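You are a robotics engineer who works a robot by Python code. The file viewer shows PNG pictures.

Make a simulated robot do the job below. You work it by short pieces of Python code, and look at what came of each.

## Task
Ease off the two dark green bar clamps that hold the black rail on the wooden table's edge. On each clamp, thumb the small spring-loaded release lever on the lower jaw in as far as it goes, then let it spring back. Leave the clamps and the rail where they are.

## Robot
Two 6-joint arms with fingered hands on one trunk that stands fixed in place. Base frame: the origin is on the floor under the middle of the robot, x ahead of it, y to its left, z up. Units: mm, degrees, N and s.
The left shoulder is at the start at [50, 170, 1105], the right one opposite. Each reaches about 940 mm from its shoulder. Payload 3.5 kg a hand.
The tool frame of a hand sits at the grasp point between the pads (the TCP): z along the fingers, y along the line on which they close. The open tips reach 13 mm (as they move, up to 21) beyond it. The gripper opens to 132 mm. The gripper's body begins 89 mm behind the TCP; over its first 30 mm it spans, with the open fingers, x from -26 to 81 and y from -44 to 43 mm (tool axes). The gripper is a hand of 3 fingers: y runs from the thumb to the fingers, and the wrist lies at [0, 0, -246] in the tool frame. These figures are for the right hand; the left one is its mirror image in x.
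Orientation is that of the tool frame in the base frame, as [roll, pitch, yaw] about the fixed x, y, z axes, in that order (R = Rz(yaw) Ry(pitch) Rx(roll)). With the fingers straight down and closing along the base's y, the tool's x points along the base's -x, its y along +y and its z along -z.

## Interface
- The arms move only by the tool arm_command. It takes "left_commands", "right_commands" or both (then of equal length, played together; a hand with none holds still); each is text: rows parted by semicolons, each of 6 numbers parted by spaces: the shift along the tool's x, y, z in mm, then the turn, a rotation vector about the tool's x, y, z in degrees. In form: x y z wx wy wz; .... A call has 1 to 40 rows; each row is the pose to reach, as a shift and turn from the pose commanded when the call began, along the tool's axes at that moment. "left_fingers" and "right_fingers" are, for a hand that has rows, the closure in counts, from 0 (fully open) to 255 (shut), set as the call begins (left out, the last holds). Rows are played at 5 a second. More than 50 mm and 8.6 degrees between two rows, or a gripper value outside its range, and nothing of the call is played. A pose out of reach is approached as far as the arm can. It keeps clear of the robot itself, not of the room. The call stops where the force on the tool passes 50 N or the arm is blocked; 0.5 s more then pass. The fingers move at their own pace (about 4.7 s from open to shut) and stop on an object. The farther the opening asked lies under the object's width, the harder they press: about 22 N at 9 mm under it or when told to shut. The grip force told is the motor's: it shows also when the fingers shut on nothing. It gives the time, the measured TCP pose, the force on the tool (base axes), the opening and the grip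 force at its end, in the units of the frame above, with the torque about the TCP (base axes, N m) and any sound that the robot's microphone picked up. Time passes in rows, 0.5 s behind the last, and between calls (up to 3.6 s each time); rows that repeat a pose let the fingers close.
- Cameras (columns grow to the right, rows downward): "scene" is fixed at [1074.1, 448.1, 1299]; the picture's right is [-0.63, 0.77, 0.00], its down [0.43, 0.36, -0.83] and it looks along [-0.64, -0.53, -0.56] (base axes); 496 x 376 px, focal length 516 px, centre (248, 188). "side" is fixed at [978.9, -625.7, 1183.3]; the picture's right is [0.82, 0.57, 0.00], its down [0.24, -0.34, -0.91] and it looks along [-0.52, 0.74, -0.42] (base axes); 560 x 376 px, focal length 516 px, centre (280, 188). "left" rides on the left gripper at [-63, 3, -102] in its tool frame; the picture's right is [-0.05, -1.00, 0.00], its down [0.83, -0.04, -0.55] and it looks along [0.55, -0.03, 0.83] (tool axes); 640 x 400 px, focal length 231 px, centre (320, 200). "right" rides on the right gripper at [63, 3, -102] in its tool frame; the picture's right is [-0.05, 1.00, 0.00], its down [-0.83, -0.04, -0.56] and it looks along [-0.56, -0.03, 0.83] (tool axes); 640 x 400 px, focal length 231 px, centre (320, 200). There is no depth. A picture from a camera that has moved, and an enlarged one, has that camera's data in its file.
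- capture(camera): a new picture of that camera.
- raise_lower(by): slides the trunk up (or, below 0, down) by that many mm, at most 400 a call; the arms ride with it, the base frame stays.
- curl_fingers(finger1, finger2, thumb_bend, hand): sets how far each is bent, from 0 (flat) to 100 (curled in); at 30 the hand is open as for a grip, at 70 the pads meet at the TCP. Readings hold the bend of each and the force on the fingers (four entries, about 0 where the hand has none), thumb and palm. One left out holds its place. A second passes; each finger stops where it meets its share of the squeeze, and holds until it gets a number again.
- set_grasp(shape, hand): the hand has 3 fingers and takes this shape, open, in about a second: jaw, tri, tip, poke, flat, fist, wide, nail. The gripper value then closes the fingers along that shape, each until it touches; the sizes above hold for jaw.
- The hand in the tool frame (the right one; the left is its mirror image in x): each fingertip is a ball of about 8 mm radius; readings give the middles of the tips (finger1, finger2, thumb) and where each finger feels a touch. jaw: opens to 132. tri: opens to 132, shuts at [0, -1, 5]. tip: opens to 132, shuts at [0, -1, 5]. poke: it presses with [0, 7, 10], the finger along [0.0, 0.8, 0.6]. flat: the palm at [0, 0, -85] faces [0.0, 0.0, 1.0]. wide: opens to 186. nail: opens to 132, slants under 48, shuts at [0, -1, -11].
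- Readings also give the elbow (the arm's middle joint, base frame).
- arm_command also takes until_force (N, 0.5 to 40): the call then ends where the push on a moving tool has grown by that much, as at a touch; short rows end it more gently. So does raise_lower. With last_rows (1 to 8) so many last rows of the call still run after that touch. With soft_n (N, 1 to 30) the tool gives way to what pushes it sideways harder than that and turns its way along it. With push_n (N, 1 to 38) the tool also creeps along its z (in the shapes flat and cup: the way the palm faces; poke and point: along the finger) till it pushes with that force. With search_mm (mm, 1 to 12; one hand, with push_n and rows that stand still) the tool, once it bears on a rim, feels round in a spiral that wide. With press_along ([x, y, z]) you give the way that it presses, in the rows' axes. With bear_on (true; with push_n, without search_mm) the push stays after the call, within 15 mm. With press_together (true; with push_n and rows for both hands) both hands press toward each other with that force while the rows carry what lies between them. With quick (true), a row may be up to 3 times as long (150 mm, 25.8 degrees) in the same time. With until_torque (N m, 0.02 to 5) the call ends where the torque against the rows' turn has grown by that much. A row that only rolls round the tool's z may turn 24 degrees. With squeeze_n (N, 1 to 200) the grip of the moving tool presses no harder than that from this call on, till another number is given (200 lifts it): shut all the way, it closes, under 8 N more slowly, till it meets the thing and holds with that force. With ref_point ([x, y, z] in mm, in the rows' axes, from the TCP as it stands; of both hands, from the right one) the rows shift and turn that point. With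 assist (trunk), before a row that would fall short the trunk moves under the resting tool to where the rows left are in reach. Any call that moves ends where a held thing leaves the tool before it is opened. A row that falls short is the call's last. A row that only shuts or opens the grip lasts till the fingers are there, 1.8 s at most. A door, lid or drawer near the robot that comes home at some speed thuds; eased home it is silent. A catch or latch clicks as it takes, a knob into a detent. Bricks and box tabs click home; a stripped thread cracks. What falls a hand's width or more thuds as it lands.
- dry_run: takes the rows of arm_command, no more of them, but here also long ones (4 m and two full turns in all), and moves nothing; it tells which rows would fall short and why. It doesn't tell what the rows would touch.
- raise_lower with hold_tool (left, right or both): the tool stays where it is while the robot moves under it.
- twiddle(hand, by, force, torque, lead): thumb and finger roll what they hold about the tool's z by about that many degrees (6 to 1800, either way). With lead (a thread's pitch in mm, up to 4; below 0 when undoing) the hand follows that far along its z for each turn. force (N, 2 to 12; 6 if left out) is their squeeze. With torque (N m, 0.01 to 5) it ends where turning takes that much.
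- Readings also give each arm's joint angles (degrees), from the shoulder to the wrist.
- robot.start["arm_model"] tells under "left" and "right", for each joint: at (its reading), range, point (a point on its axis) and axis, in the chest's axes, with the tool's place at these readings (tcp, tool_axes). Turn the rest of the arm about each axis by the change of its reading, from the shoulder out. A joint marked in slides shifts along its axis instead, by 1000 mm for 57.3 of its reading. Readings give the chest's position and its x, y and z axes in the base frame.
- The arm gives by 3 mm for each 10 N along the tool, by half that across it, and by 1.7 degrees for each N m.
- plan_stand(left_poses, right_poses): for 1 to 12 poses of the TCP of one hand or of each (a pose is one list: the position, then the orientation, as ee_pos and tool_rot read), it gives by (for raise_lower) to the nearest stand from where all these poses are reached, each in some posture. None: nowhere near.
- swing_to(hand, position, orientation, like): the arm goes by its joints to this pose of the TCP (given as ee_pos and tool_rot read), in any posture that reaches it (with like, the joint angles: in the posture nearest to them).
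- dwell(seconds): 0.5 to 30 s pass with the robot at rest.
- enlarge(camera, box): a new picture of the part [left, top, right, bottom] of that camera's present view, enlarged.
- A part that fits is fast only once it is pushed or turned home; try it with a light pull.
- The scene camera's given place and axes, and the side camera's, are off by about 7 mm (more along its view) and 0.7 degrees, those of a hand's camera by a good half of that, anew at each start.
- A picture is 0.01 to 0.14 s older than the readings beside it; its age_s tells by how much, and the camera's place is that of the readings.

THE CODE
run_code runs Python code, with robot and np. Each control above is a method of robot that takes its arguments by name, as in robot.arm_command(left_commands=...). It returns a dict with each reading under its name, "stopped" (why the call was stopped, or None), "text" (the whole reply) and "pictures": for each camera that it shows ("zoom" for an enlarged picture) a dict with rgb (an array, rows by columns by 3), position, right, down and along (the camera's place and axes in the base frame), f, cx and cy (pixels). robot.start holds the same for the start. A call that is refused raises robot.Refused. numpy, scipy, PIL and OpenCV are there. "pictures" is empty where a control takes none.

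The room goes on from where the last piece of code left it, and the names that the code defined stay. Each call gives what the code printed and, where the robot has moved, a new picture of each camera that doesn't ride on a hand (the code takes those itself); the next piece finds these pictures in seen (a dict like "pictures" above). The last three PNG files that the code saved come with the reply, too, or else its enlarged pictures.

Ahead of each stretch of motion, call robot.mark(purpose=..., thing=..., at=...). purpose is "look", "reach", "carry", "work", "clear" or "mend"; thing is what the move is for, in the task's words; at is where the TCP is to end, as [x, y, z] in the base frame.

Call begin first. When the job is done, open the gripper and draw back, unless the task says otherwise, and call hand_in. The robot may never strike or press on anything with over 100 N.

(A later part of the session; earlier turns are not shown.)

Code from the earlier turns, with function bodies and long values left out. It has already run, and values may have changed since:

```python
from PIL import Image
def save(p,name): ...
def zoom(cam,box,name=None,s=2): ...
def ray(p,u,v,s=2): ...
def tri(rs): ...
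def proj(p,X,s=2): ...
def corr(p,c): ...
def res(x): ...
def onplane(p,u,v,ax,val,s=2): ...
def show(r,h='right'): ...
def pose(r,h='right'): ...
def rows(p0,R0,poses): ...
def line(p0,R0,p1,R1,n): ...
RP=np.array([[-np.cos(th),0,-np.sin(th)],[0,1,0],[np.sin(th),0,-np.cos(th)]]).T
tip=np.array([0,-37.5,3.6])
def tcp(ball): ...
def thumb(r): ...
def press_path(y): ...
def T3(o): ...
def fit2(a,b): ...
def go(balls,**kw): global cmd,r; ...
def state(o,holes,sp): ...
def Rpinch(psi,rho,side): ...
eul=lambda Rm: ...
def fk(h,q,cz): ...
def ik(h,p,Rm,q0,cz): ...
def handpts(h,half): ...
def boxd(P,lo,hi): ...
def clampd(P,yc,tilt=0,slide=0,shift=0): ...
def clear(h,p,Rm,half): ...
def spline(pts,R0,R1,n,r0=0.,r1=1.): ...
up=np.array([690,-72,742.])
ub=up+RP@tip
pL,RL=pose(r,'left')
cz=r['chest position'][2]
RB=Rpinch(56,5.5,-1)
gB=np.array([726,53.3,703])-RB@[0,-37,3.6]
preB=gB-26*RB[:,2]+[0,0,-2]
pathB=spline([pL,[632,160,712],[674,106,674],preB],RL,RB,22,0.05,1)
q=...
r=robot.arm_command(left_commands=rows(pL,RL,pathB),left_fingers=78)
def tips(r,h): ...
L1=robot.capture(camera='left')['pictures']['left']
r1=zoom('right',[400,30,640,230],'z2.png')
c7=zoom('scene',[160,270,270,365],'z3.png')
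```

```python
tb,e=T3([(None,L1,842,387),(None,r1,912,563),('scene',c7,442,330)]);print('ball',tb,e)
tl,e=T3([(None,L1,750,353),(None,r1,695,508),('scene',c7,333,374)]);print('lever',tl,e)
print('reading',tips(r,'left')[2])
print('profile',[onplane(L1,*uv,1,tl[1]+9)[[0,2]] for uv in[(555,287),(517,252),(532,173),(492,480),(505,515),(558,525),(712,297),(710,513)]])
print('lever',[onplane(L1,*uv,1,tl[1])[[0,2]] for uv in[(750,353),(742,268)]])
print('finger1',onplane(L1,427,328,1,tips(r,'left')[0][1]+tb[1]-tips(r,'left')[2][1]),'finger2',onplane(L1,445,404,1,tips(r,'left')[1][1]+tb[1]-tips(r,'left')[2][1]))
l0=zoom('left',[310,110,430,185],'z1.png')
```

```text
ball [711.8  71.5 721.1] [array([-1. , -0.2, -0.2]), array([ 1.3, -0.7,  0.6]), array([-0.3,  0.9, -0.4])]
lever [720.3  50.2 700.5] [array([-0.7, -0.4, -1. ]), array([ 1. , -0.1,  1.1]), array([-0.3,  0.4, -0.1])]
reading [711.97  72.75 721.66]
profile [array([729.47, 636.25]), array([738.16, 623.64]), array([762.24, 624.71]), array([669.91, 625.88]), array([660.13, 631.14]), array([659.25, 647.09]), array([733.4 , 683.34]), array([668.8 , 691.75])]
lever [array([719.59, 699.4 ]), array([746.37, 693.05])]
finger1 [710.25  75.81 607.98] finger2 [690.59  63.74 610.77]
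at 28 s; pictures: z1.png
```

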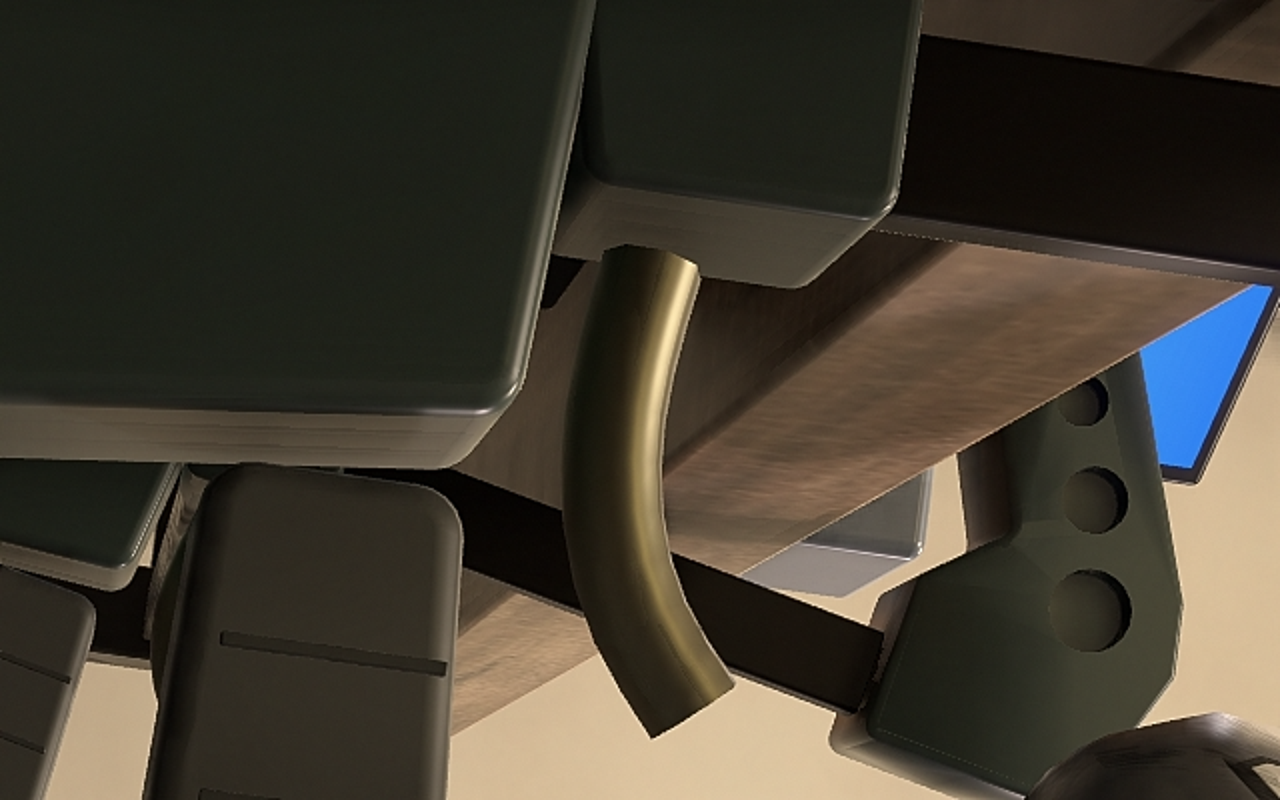

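```python
cmdL=preB.copy()
def goL(pts,Rm=None,**kw):
    global cmdL,r
    path=[(np.array(b,float),RB) for b in pts]
    r=robot.arm_command(left_commands=rows(cmdL,RB,path),**kw)
    cmdL=path[-1][0] if r['stopped'] is None else pose(r,'left')[0]
    show(r,'left');print('cmd',cmdL,'tips',tips(r,'left'))
gB=np.array([725.7,51.7,0])-RB@[0,-37.7,3.7]+[0.7,0.7,0];gB[2]=667.5
robot.mark(purpose='reach',thing='release lever of the left-hand bar clamp',at=gB.round(1).tolist())
goL([p_ for p_,_ in line(cmdL,RB,gB,RB,6)],left_fingers=106,until_force=6)
L2=zoom('left',[220,90,440,227],'z1.png');r2=zoom('right',[470,100,600,200],'z2.png');c8=zoom('scene',[160,270,270,365],'z3.png')
```

```text
t 30.0 stopped None
  left_ee_pos [719.1, 55.6, 669.0]
  left_tool_rot [-92.9, -4.6, -145.8]
  left_ft_force [0.5, -0.4, -0.5]
  left_wrist_torque [0.01, 0.02, -0.01]
  left_finger_gap 77.6
  left_finger_force 0.1
  left_shape jaw
  left_bend [47.0, 47.0, 47.0]
  left_finger forces [0.0, 0.0, 0.0, 0.0, 0.0, 0.0]
  left_fingertips [[-12.1, 46.0, 6.4], [11.5, 45.9, 5.5], [-0.6, -48.2, 3.6]]
  left_joint angles [9.5, 71.1, 0.0, 8.6, 95.3, -65.9, 75.2]
  left_elbow [488.6, 244.1, 715.1]
  trunk travel left (down, up) [-350.0, 360.0]
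cmd [720.73  55.47 667.5 ] tips [[728.29  56.93 621.91]
 [708.34  44.46 623.95]
 [726.17  53.11 716.75]]
at 30 s; pictures: scene, side, z1.png, z2.png, z3.png
```

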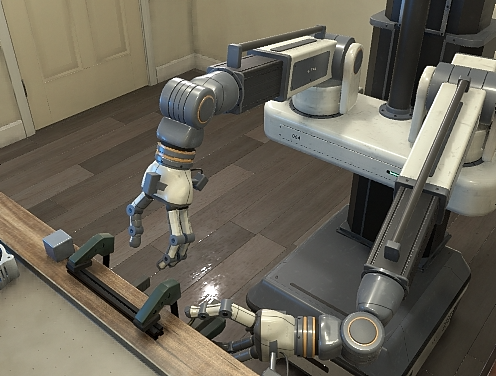

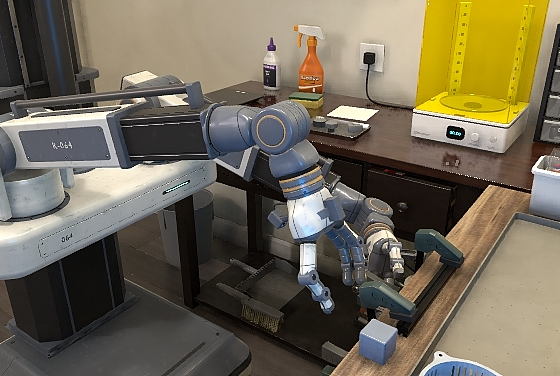

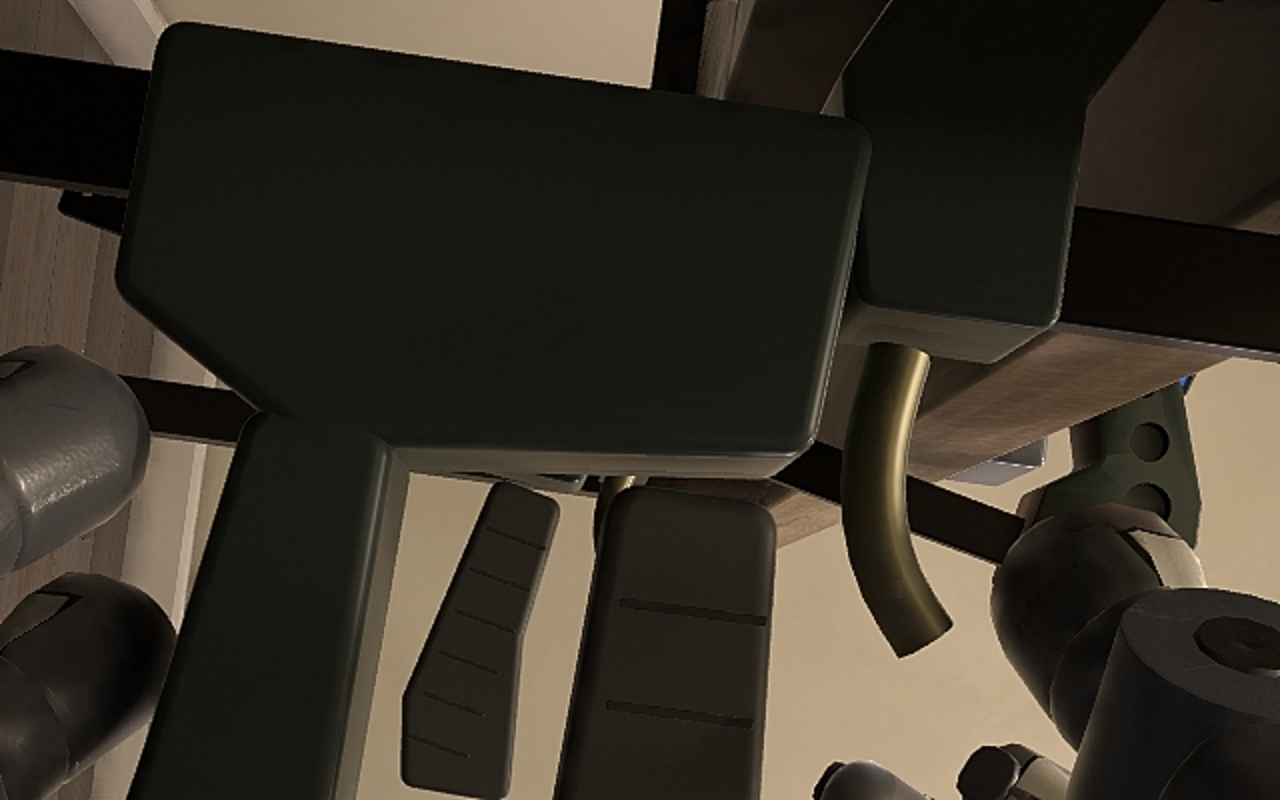

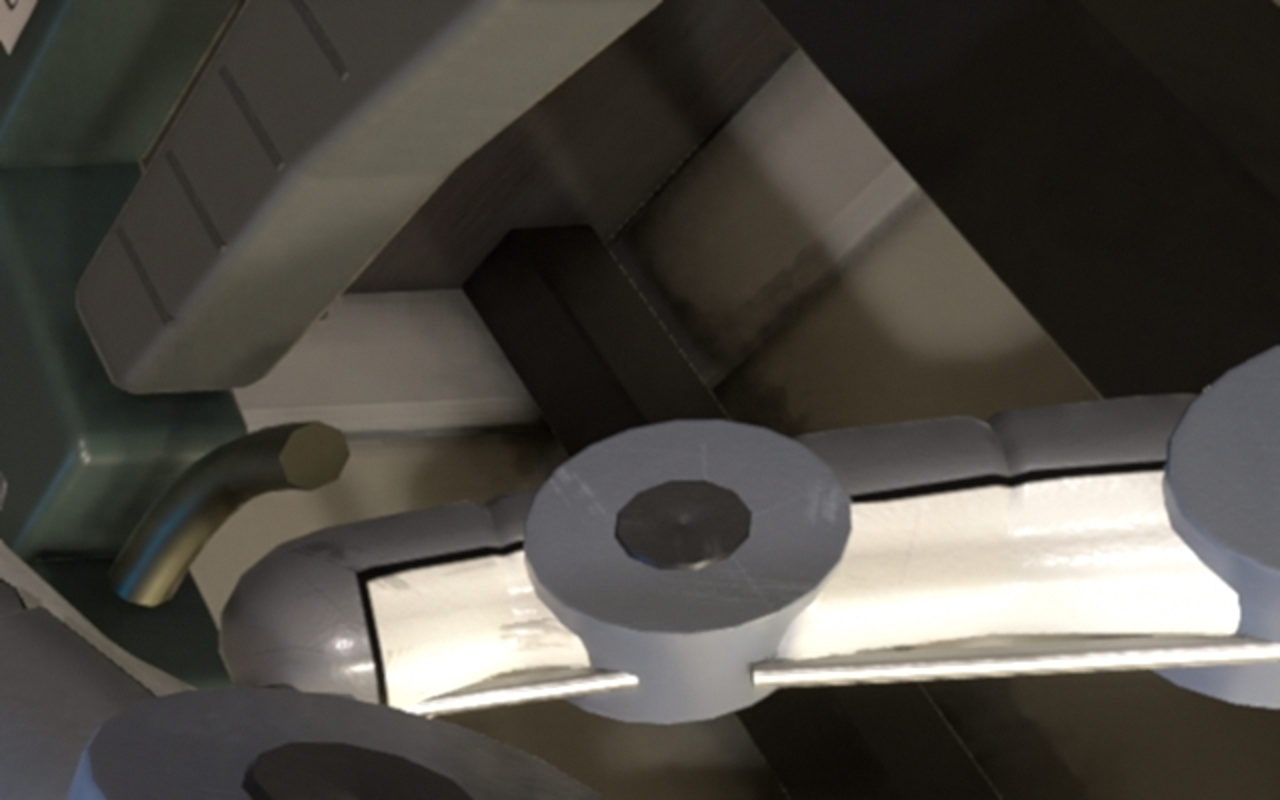

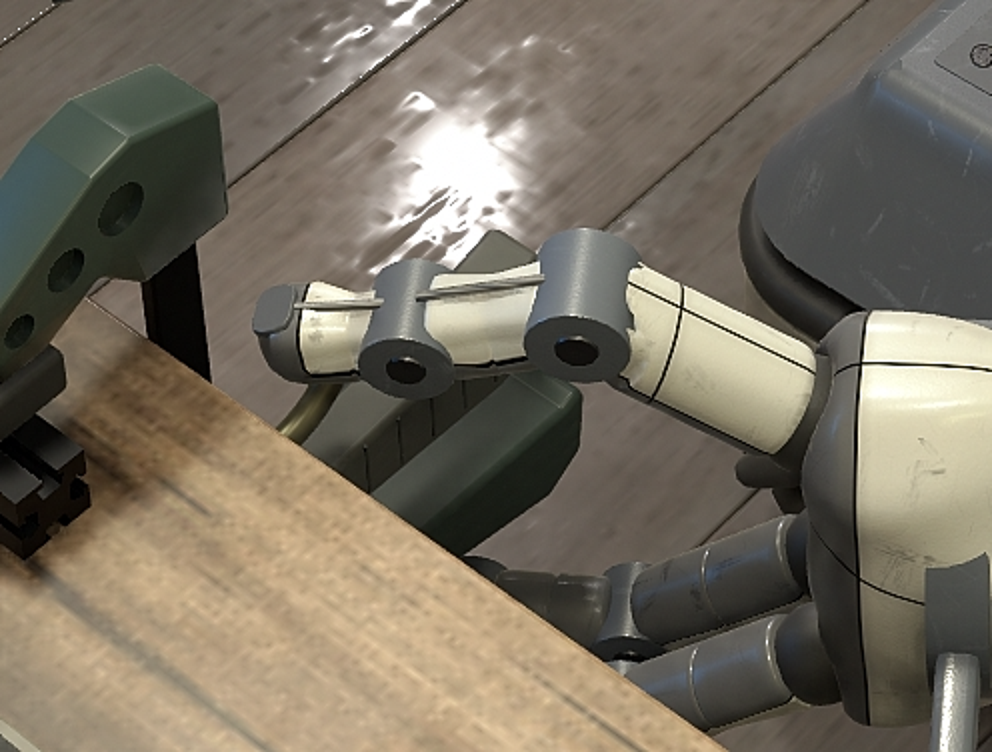

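```python
tb,e=T3([(None,L2,1085,597),(None,r2,322,628),('scene',c8,304,336)]);print('ball',tb,e)
tl,e=T3([(None,L2,926,642),(None,r2,314,455),('scene',c7,333,374)]);print('lever',tl,e)
```

```text
ball [726.1  49.1 715.3] [array([-0.5, -0.3, -0.6]), array([ 1. , -0.5,  0.8]), array([-0.5,  0.8, -0.2])]
lever [720.1  50.4 700.7] [array([-0.9, -0.3, -0.9]), array([ 1. , -0.1,  1.1]), array([-0.1,  0.4, -0.2])]
at 30 s; pictures: none, as the robot has not moved
```

```python
g2=cmdL+[0,0.8,-4.0]
robot.mark(purpose='work',thing='release lever of the left-hand bar clamp',at=g2.round(1).tolist())
goL([cmdL+(g2-cmdL)*s for s in(.25,.5,.75,1,1,1,1,1)],left_fingers=165,squeeze_n=14)
print([l for l in r['text'].split('\n') if not l.startswith(('left_','right_'))])
L3=zoom('left',[220,90,440,227],'z1.png');r3=zoom('right',[470,100,600,200],'z2.png');c9=zoom('scene',[120,265,250,370],'z3.png')
```

```text
t 31.7 stopped None
  left_ee_pos [719.8, 55.8, 664.9]
  left_tool_rot [-93.0, -4.5, -145.8]
  left_ft_force [-0.7, 0.2, 0.7]
  left_mean force [0.11, -0.57, -0.17]
  left_wrist_torque [0.03, -0.03, -0.04]
  left_finger_gap 56.0
  left_finger_force 14.5
  left_shape jaw
  left_bend [54.0, 51.0, 53.0]
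  left_finger forces [5.2, 7.6, 0.0, 0.0, 11.8, 0.0]
  left_fingertips [[-12.6, 34.0, 4.9], [11.3, 39.0, 4.6], [-0.1, -36.3, 3.8]]
  left_touch [[-11.3, 29.2, 4.0], [13.4, 34.6, 4.0], [0.5, -30.1, 2.2]]
  left_joint angles [9.6, 70.8, 0.0, 8.6, 95.3, -66.0, 74.8]
  left_elbow [487.3, 246.3, 714.7]
  right_mean force [-0.2, -0.08, -0.08]
  trunk travel left (down, up) [-350.0, 360.0]
cmd [720.73  56.27 663.5 ] tips [[729.72  58.78 629.81]
 [709.37  45.63 626.72]
 [725.42  52.74 700.83]]
['clock: 31.7', "left joints allow a turn about the tool's z of: [240.0, -90.0]", 'trunk travel left (down, up): [-350.0, 360.0]', 'chest position: [1.0, -0.2, 866.0]', 'chest axes: [[1.0, 0.0, -0.0011], [0.0, 1.0, -0.0002], [0.0011, 0.0002, 1.0]]', 'heard: thud']
at 32 s; pictures: scene, side, z1.png, z2.png, z3.png
```

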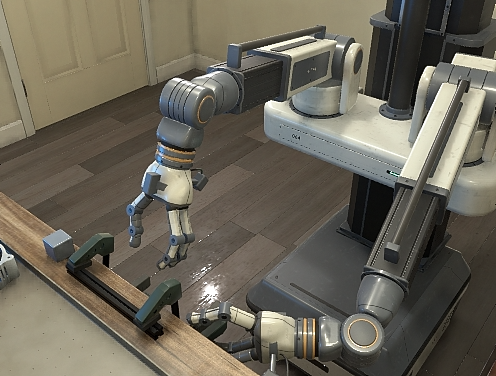

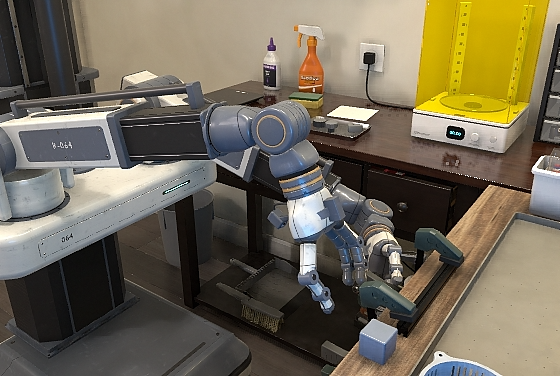

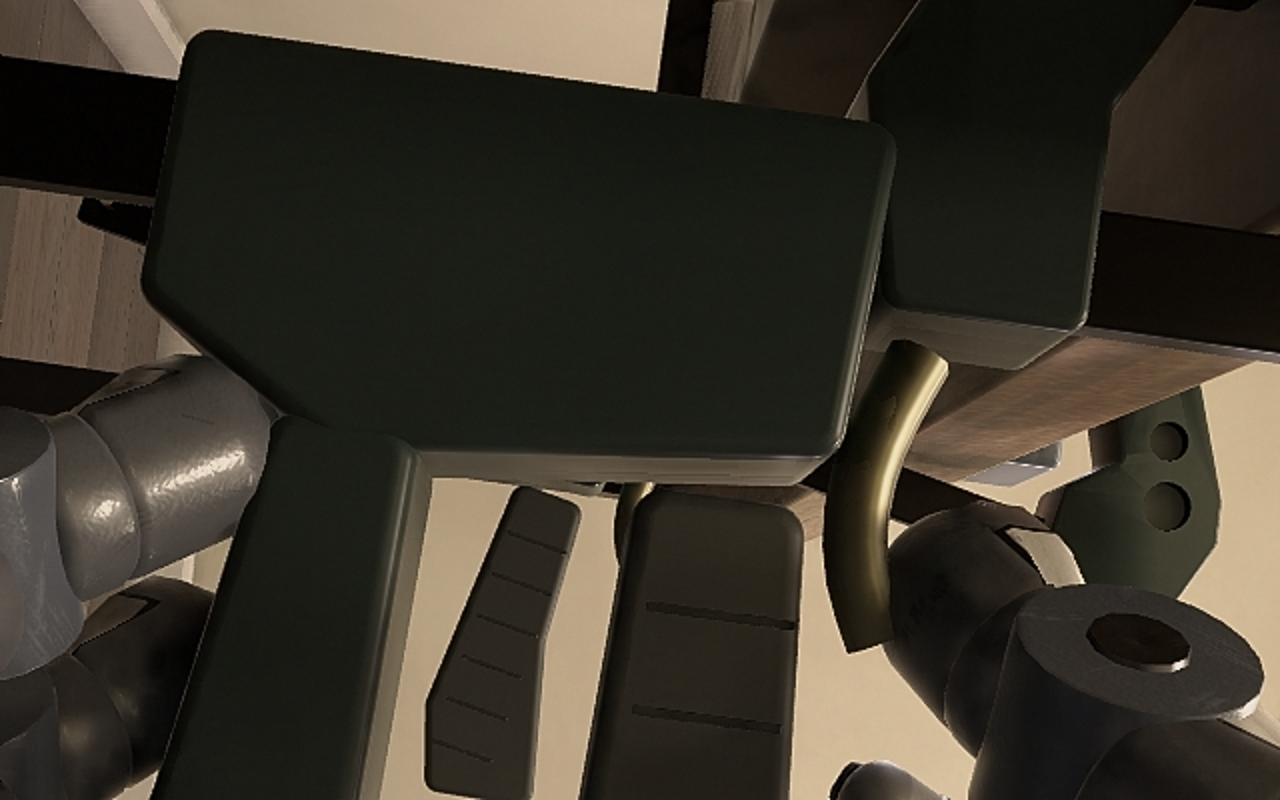

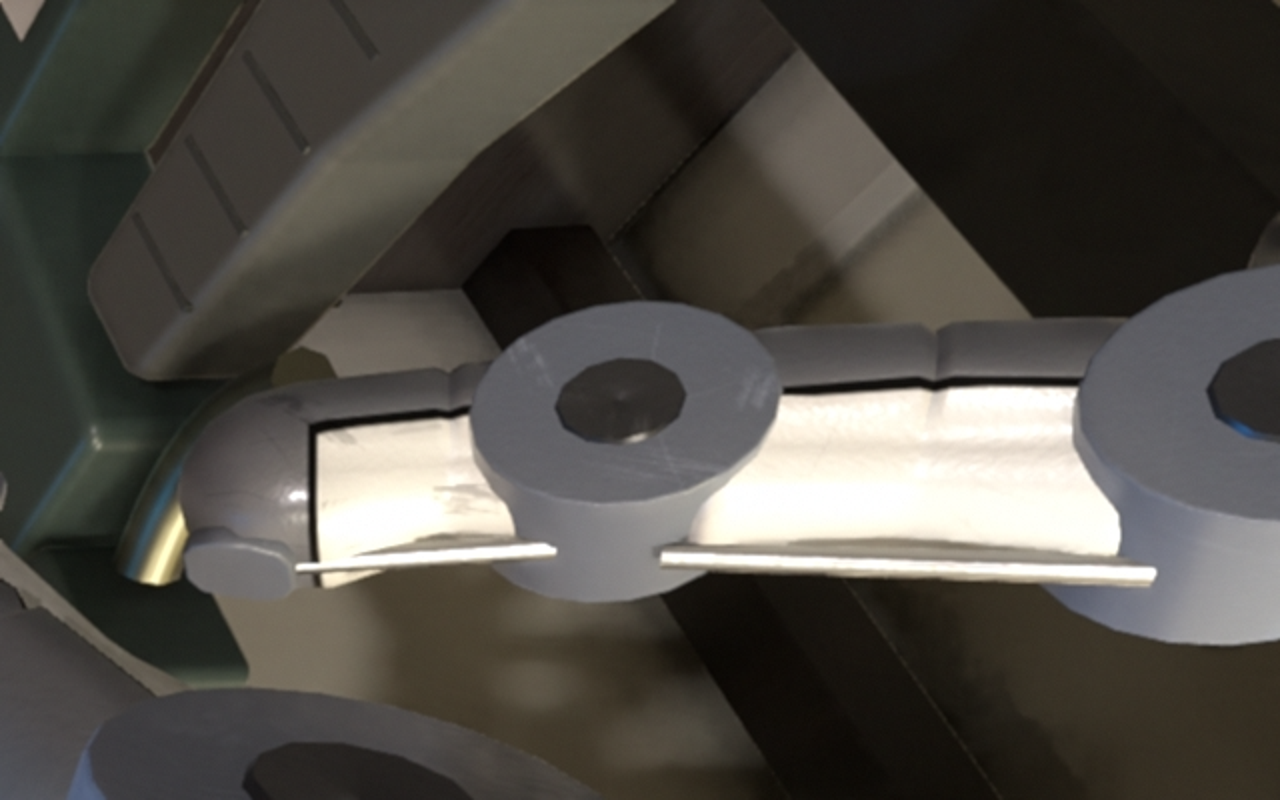

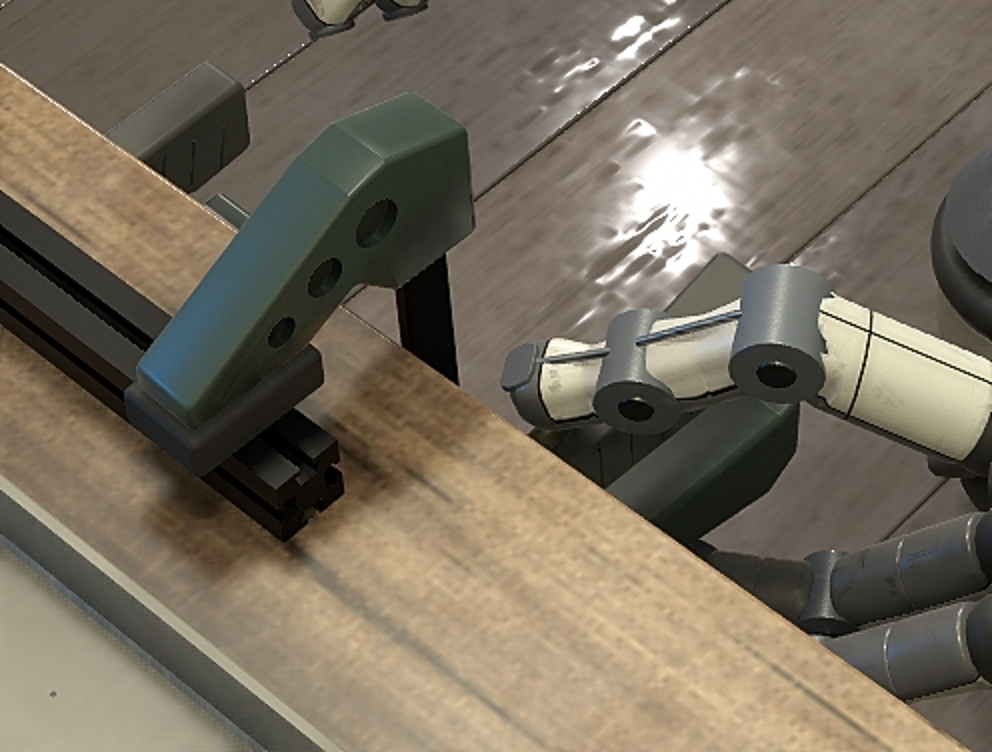

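```python
print([k for k in r if not k.startswith(('left_','right_'))])
goL([cmdL]*3,left_fingers=180,squeeze_n=21)
print([l for l in r['text'].split('\n') if not l.startswith(('left_','right_'))])
L4=zoom('left',[220,90,440,227],'z1.png');r4=zoom('right',[470,100,600,200],'z2.png')
def ang(p,tipuv,rootuv,ref1,ref2,y):
    a,b=[onplane(p,*uv,1,y)[[0,2]] for uv in(tipuv,rootuv)];c,d=[onplane(p,*uv,1,y+9)[[0,2]] for uv in(ref1,ref2)]
    return np.degrees(np.angle(((a-b)@[1,1j])/((d-c)@[1,1j]))),np.linalg.norm(a-b)
print(ang(L2,(900,657),(900,349),(178,22),(850,120),50.4),ang(L3,(849,652),(920,352),(207,30),(877,125),51.4))
```

```text
['stopped', 'text', 'clock', "left joints allow a turn about the tool's z of", 'trunk travel left (down, up)', 'chest position', 'chest axes', 'heard', 'pictures']
t 32.5 stopped None
  left_ee_pos [719.9, 55.8, 665.0]
  left_tool_rot [-93.0, -4.6, -145.8]
  left_ft_force [1.7, 0.3, 0.1]
  left_mean force [0.37, -0.63, 0.2]
  left_wrist_torque [0.05, 0.02, -0.01]
  left_finger_gap 55.1
  left_finger_force 21.0
  left_shape jaw
  left_bend [54.0, 52.0, 53.0]
  left_finger forces [9.4, 11.3, 0.0, 0.0, 18.9, 0.0]
  left_fingertips [[-12.6, 34.0, 4.9], [11.3, 39.0, 4.6], [-0.1, -36.3, 3.8]]
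  left_touch [[-12.0, 30.4, 6.9], [13.3, 33.9, 4.9], [0.1, -29.8, 1.8]]
  left_joint angles [9.6, 70.9, 0.0, 8.6, 95.3, -66.0, 74.9]
  left_elbow [487.0, 243.9, 711.9]
  right_mean force [0.02, 0.22, 0.05]
  trunk travel left (down, up) [-350.0, 360.0]
cmd [720.73  56.27 663.5 ] tips [[729.77  58.74 629.89]
 [709.42  45.59 626.85]
 [725.57  52.77 700.93]]
['clock: 32.5', "left joints allow a turn about the tool's z of: [240.0, -90.0]", 'trunk travel left (down, up): [-350.0, 360.0]', 'chest position: [1.0, -0.2, 866.0]', 'chest axes: [[1.0, 0.0, -0.0011], [0.0, 1.0, -0.0002], [0.0011, 0.0002, 1.0]]']
(np.float64(82.52271333382373), np.float64(28.961573877146215)) (np.float64(96.03754302962963), np.float64(28.931168168879164))
at 33 s; pictures: scene, side, z1.png, z2.png
```

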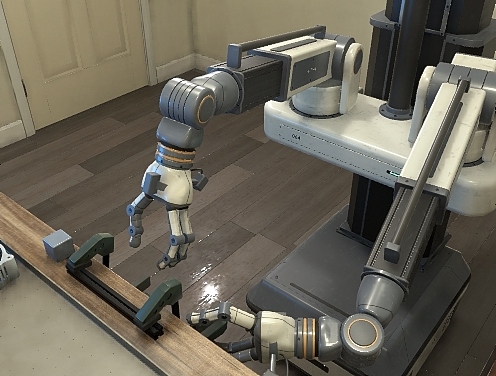

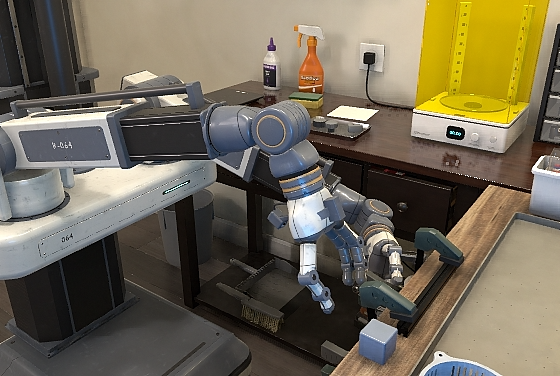

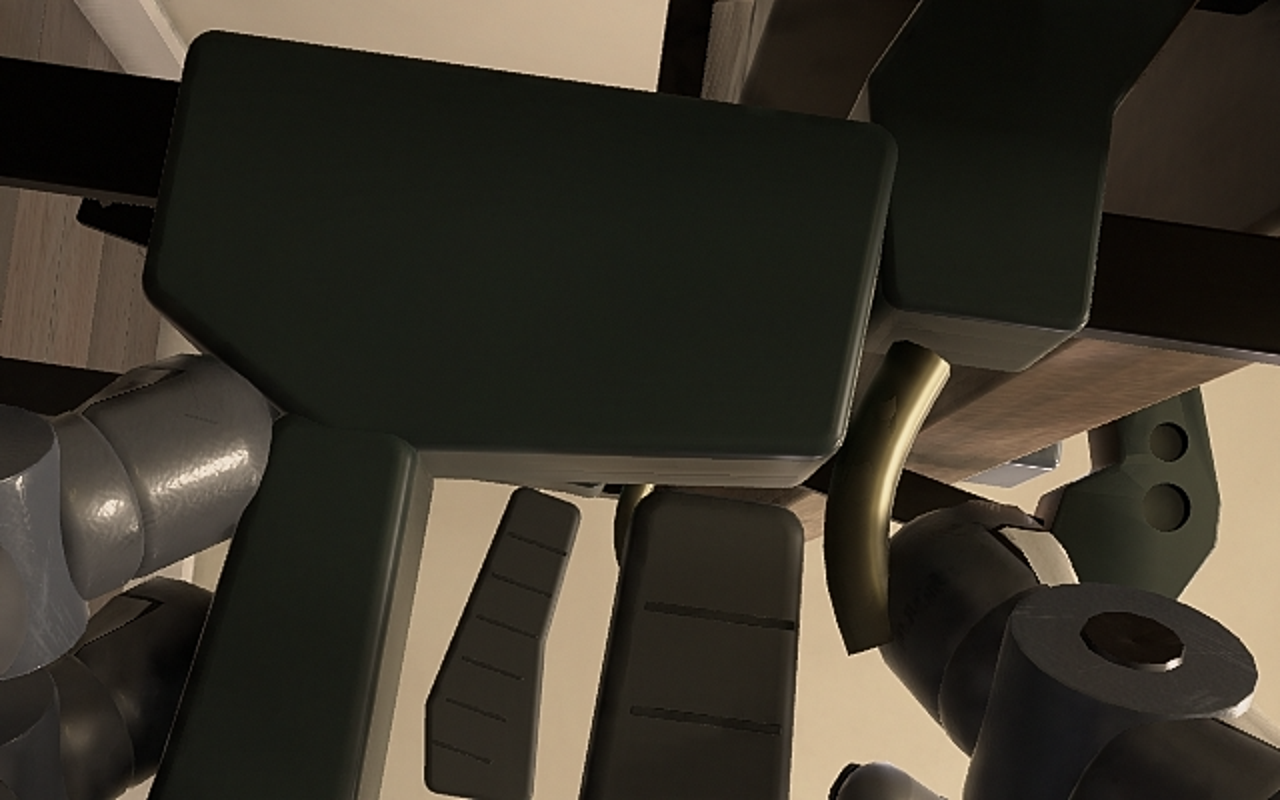

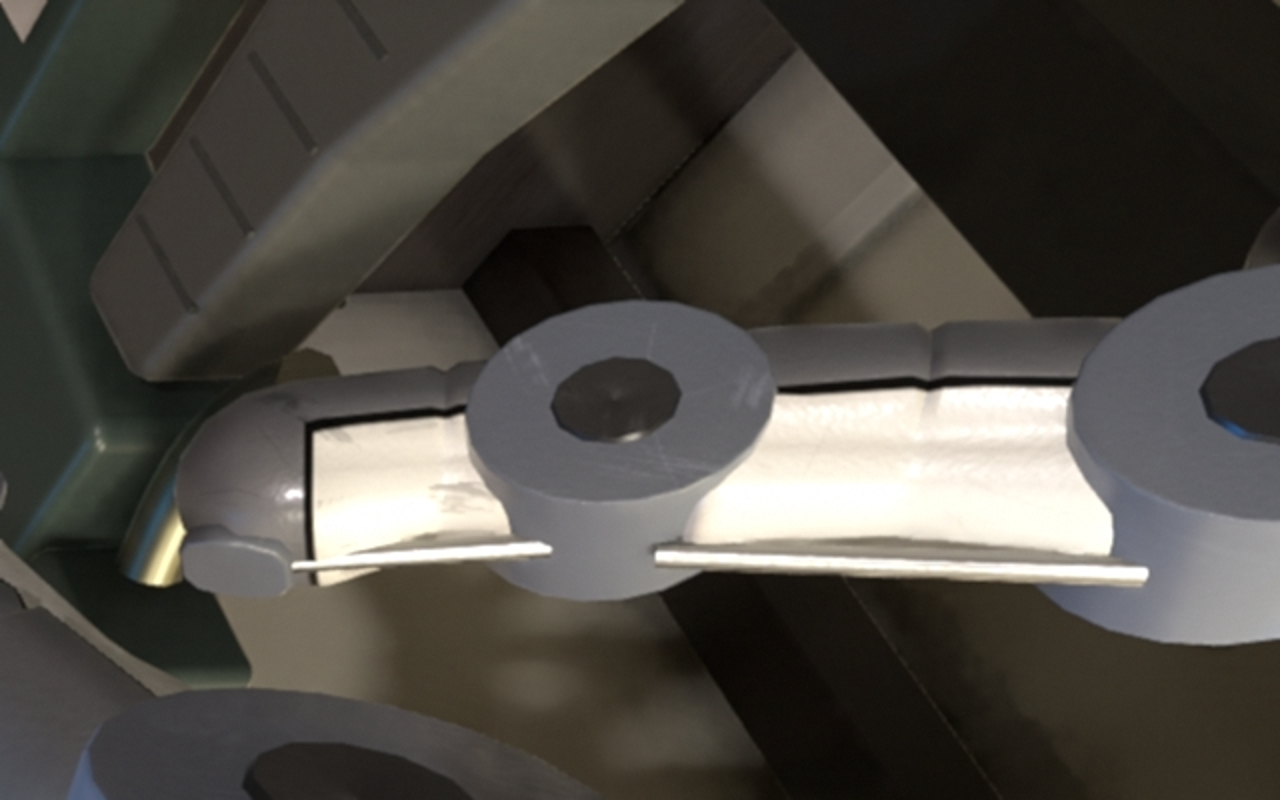

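```python
robot.mark(purpose='clear',thing='release lever of the left-hand bar clamp',at=cmdL.round(1).tolist())
goL([cmdL]*8,left_fingers=60)
print(r.get('heard'))
L5=zoom('left',[170,60,490,260],'z1.png');r5=zoom('right',[200,30,640,305],'z2.png');c10=zoom('scene',[55,222,255,372],'z3.png')
```

```text
t 35.3 stopped None
  left_ee_pos [719.8, 56.0, 665.2]
  left_tool_rot [-92.9, -4.6, -145.8]
  left_ft_force [0.9, 0.0, -0.6]
  left_mean force [0.12, 0.01, -0.05]
  left_wrist_torque [0.03, 0.06, -0.01]
  left_finger_gap 102.3
  left_finger_force 0.1
  left_shape jaw
  left_bend [39.0, 39.0, 39.0]
  left_finger forces [0.1, 0.1, 0.0, 0.1, 0.0, 0.1]
  left_fingertips [[-11.9, 59.6, 6.0], [11.8, 58.5, 5.5], [0.3, -60.1, 4.3]]
  left_joint angles [9.6, 70.8, 0.0, 8.6, 95.5, -66.0, 74.8]
  left_elbow [484.6, 246.3, 713.1]
  right_mean force [0.19, 0.11, 0.15]
  trunk travel left (down, up) [-350.0, 360.0]
cmd [720.73  56.27 663.5 ] tips [[727.32  57.51 604.61]
 [707.6   44.65 607.63]
 [727.64  52.46 724.84]]
None
at 35 s; pictures: scene, side, z1.png, z2.png, z3.png
```

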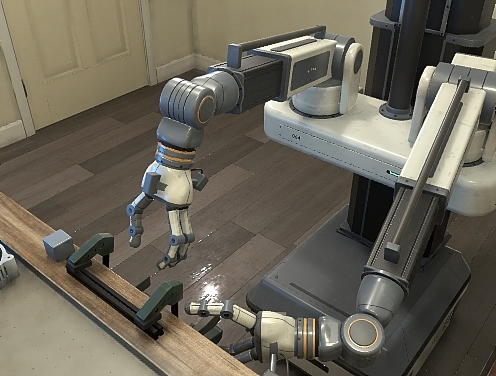

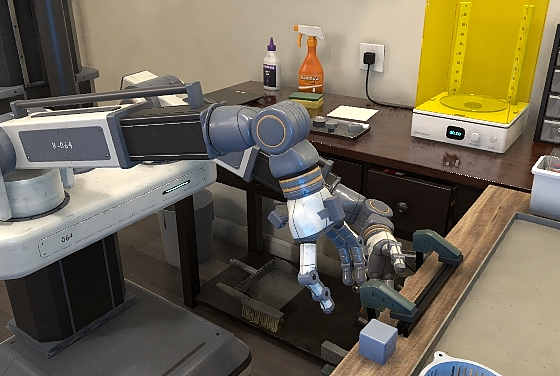

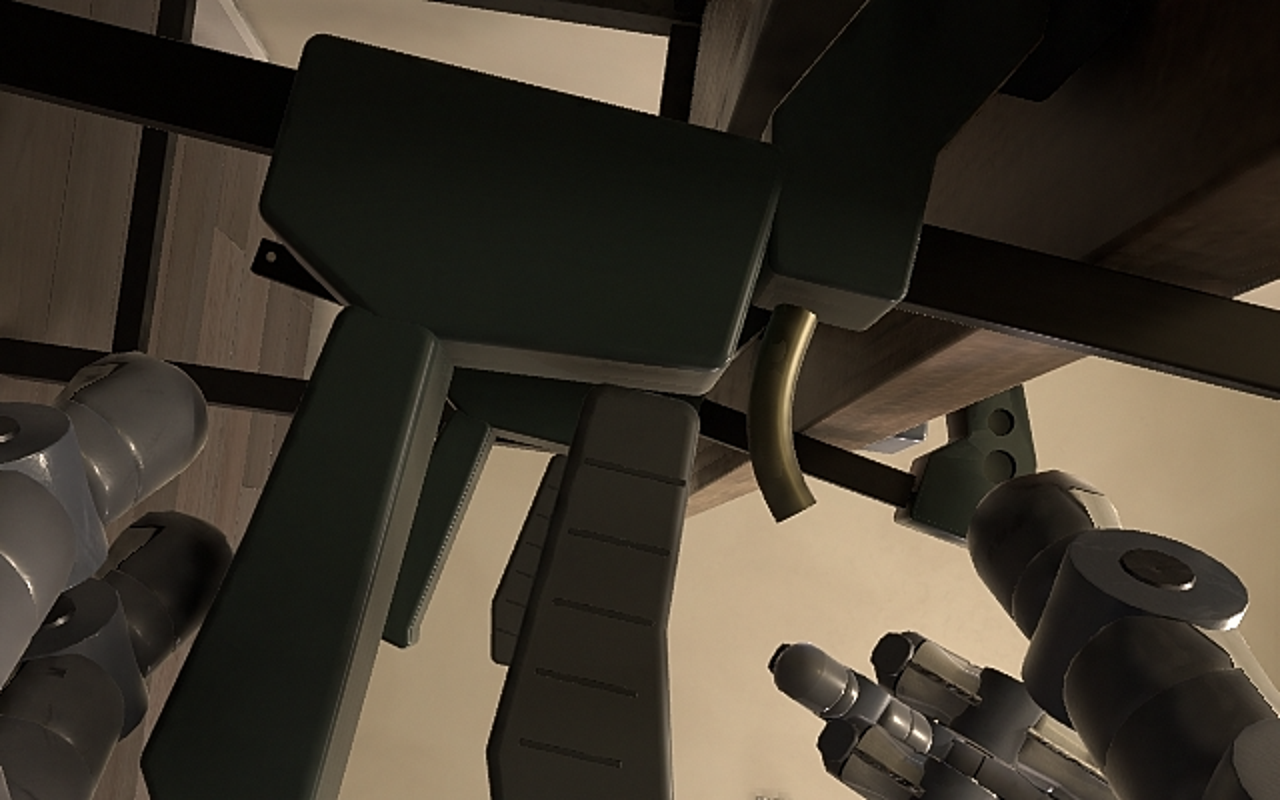

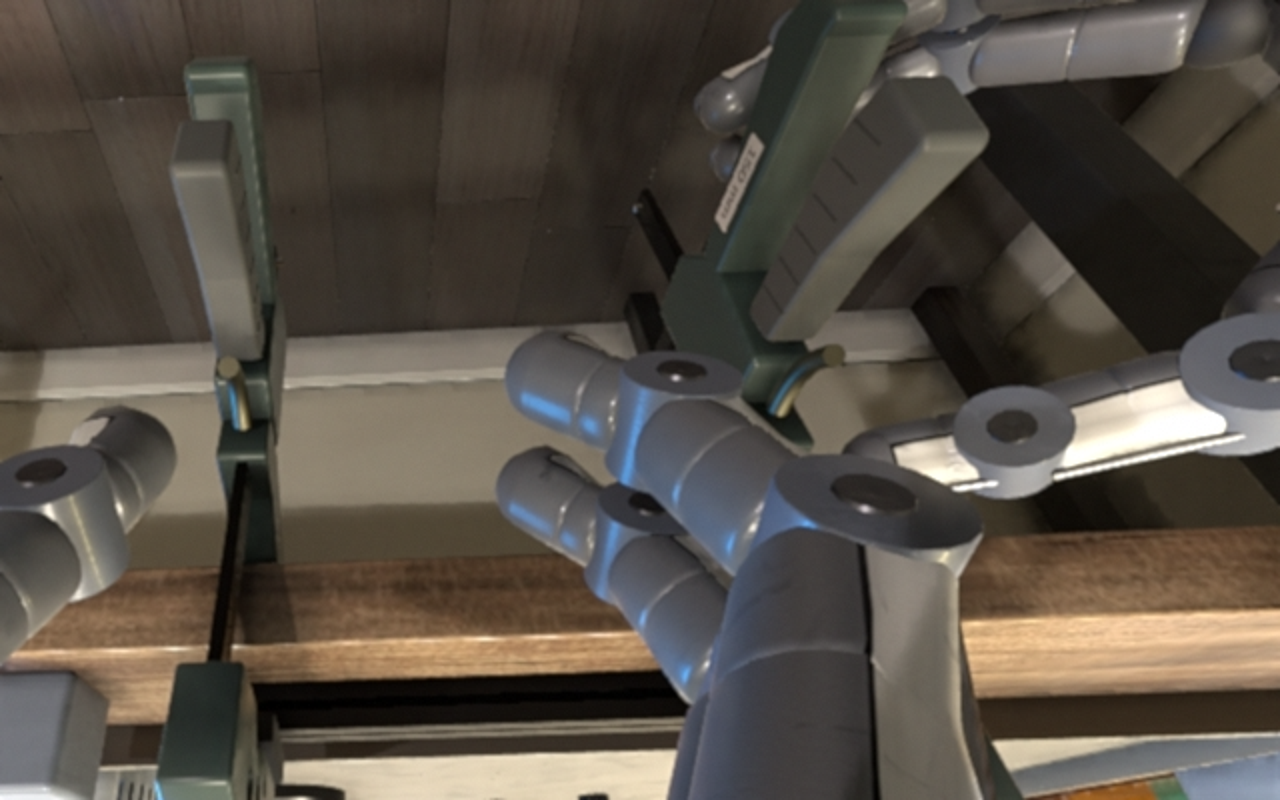

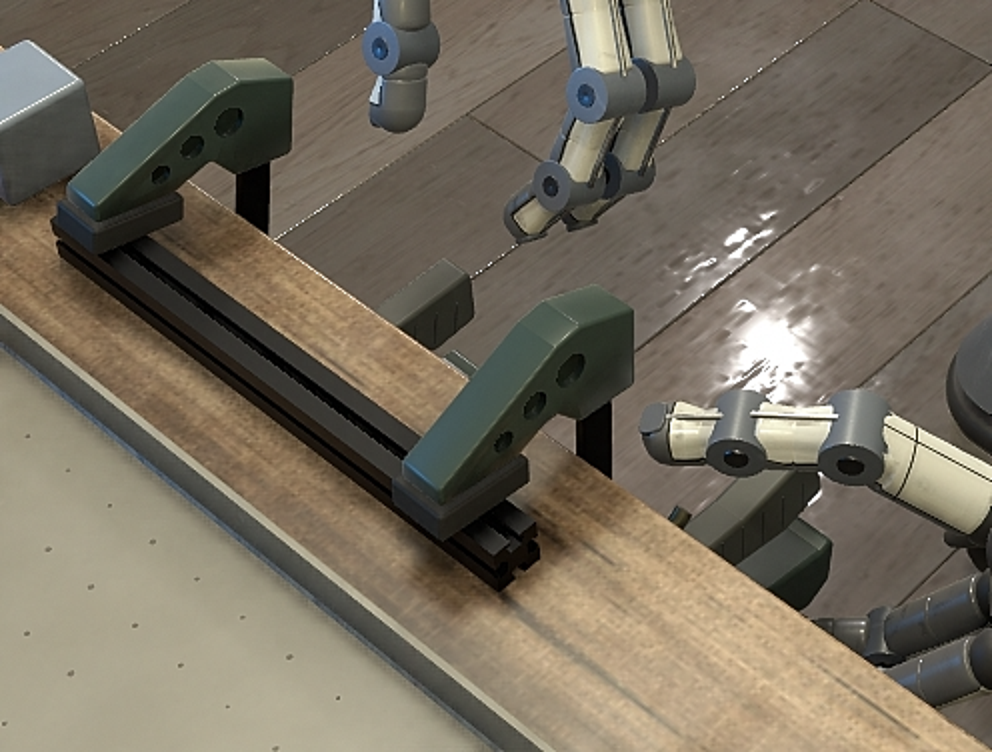

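```python
stB=dict(yc=50.5,tilt=5.5,slide=3.5,shift=2)
endL,RendL=pathB[10]
back=spline([cmdL,cmdL+[-10,24,-2],[676,110,674],endL],RB,RendL,14,0.12,1)
for p_,R_ in back: print(p_.round(),clear('left',p_,R_,62).round())
print(robot.dry_run(left_commands=rows(cmdL,RB,back))['text'])
```

```text
[720.  59. 663.] [134.   1.  30.  74.]
[717.  66. 662.] [142.   4.  32.  67.]
[712.  78. 661.] [156.   6.  37.  54.]
[703.  89. 663.] [170.  16.  45.  42.]
[693.  98. 666.] [175.  28.  55.  33.]
[681. 106. 671.] [180.  42.  60.  26.]
[670. 115. 677.] [186.  51.  64.  23.]
[661. 124. 684.] [193.  58.  69.  29.]
[652. 133. 691.] [200.  65.  74.  41.]
[645. 143. 699.] [208.  73.  77.  59.]
[638. 154. 707.] [216.  81.  82.  78.]
[632. 163. 714.] [223.  89.  88.  97.]
[628. 168. 718.] [227.  93.  92. 110.]
[627. 170. 719.] [229.  95.  93. 114.]
every row is in reach
left fingertips at the last pose, as now bent (base frame): [[629.0, 213.0, 678.0], [606.0, 207.0, 677.0], [637.0, 123.0, 756.0]]
at 35 s; pictures: scene, side
```

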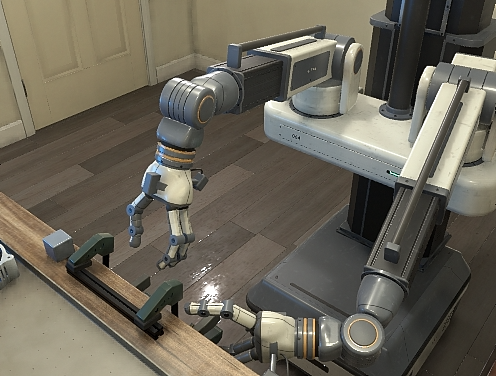

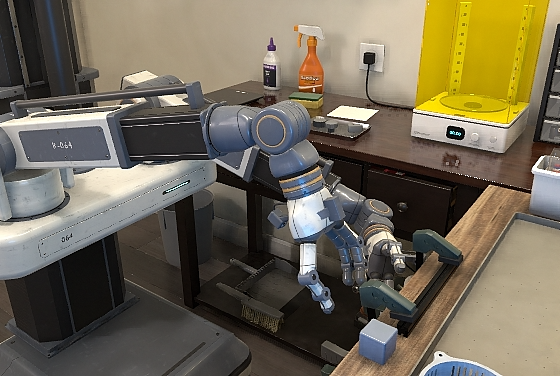

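```python
robot.mark(purpose='clear',thing='left-hand bar clamp',at=endL.round(1).tolist())
r=robot.arm_command(left_commands=rows(cmdL,RB,back),left_fingers=0);show(r,'left');print(r.get('heard'));print(r['right_ee_pos'],r['right_joint angles'])
L6=robot.capture(camera='left')['pictures']['left'];Image.fromarray(L6['rgb']).resize((1280,800),Image.BICUBIC).save('z1.png')
r6=zoom('right',[170,40,410,210],'z2.png');s7=zoom('side',[298,220,490,376],'z3.png')
```

```text
t 38.5 stopped None
  left_ee_pos [626.0, 170.1, 721.1]
  left_tool_rot [-139.1, 4.5, -163.1]
  left_ft_force [-0.2, -0.8, -0.7]
  left_wrist_torque [-0.03, 0.02, 0.0]
  left_finger_gap 132.0
  left_finger_force 0.0
  left_shape jaw
  left_bend [30.0, 30.0, 30.0]
  left_finger forces [0.1, 0.0, 0.0, 0.0, 0.1, 0.0]
  left_fingertips [[-12.0, 74.0, 5.8], [12.5, 73.4, 4.6], [-0.1, -75.2, 3.7]]
  left_joint angles [16.3, 94.4, 0.0, 6.7, 40.9, -89.5, 90.4]
  left_elbow [464.6, 289.8, 899.7]
  trunk travel left (down, up) [-350.0, 360.0]
None
[690.1, -72.3, 742.5] [-10.3, 100.4, 0.0, 7.6, -4.6, -75.8, -79.5]
at 39 s; pictures: scene, side, z1.png, z2.png, z3.png
```

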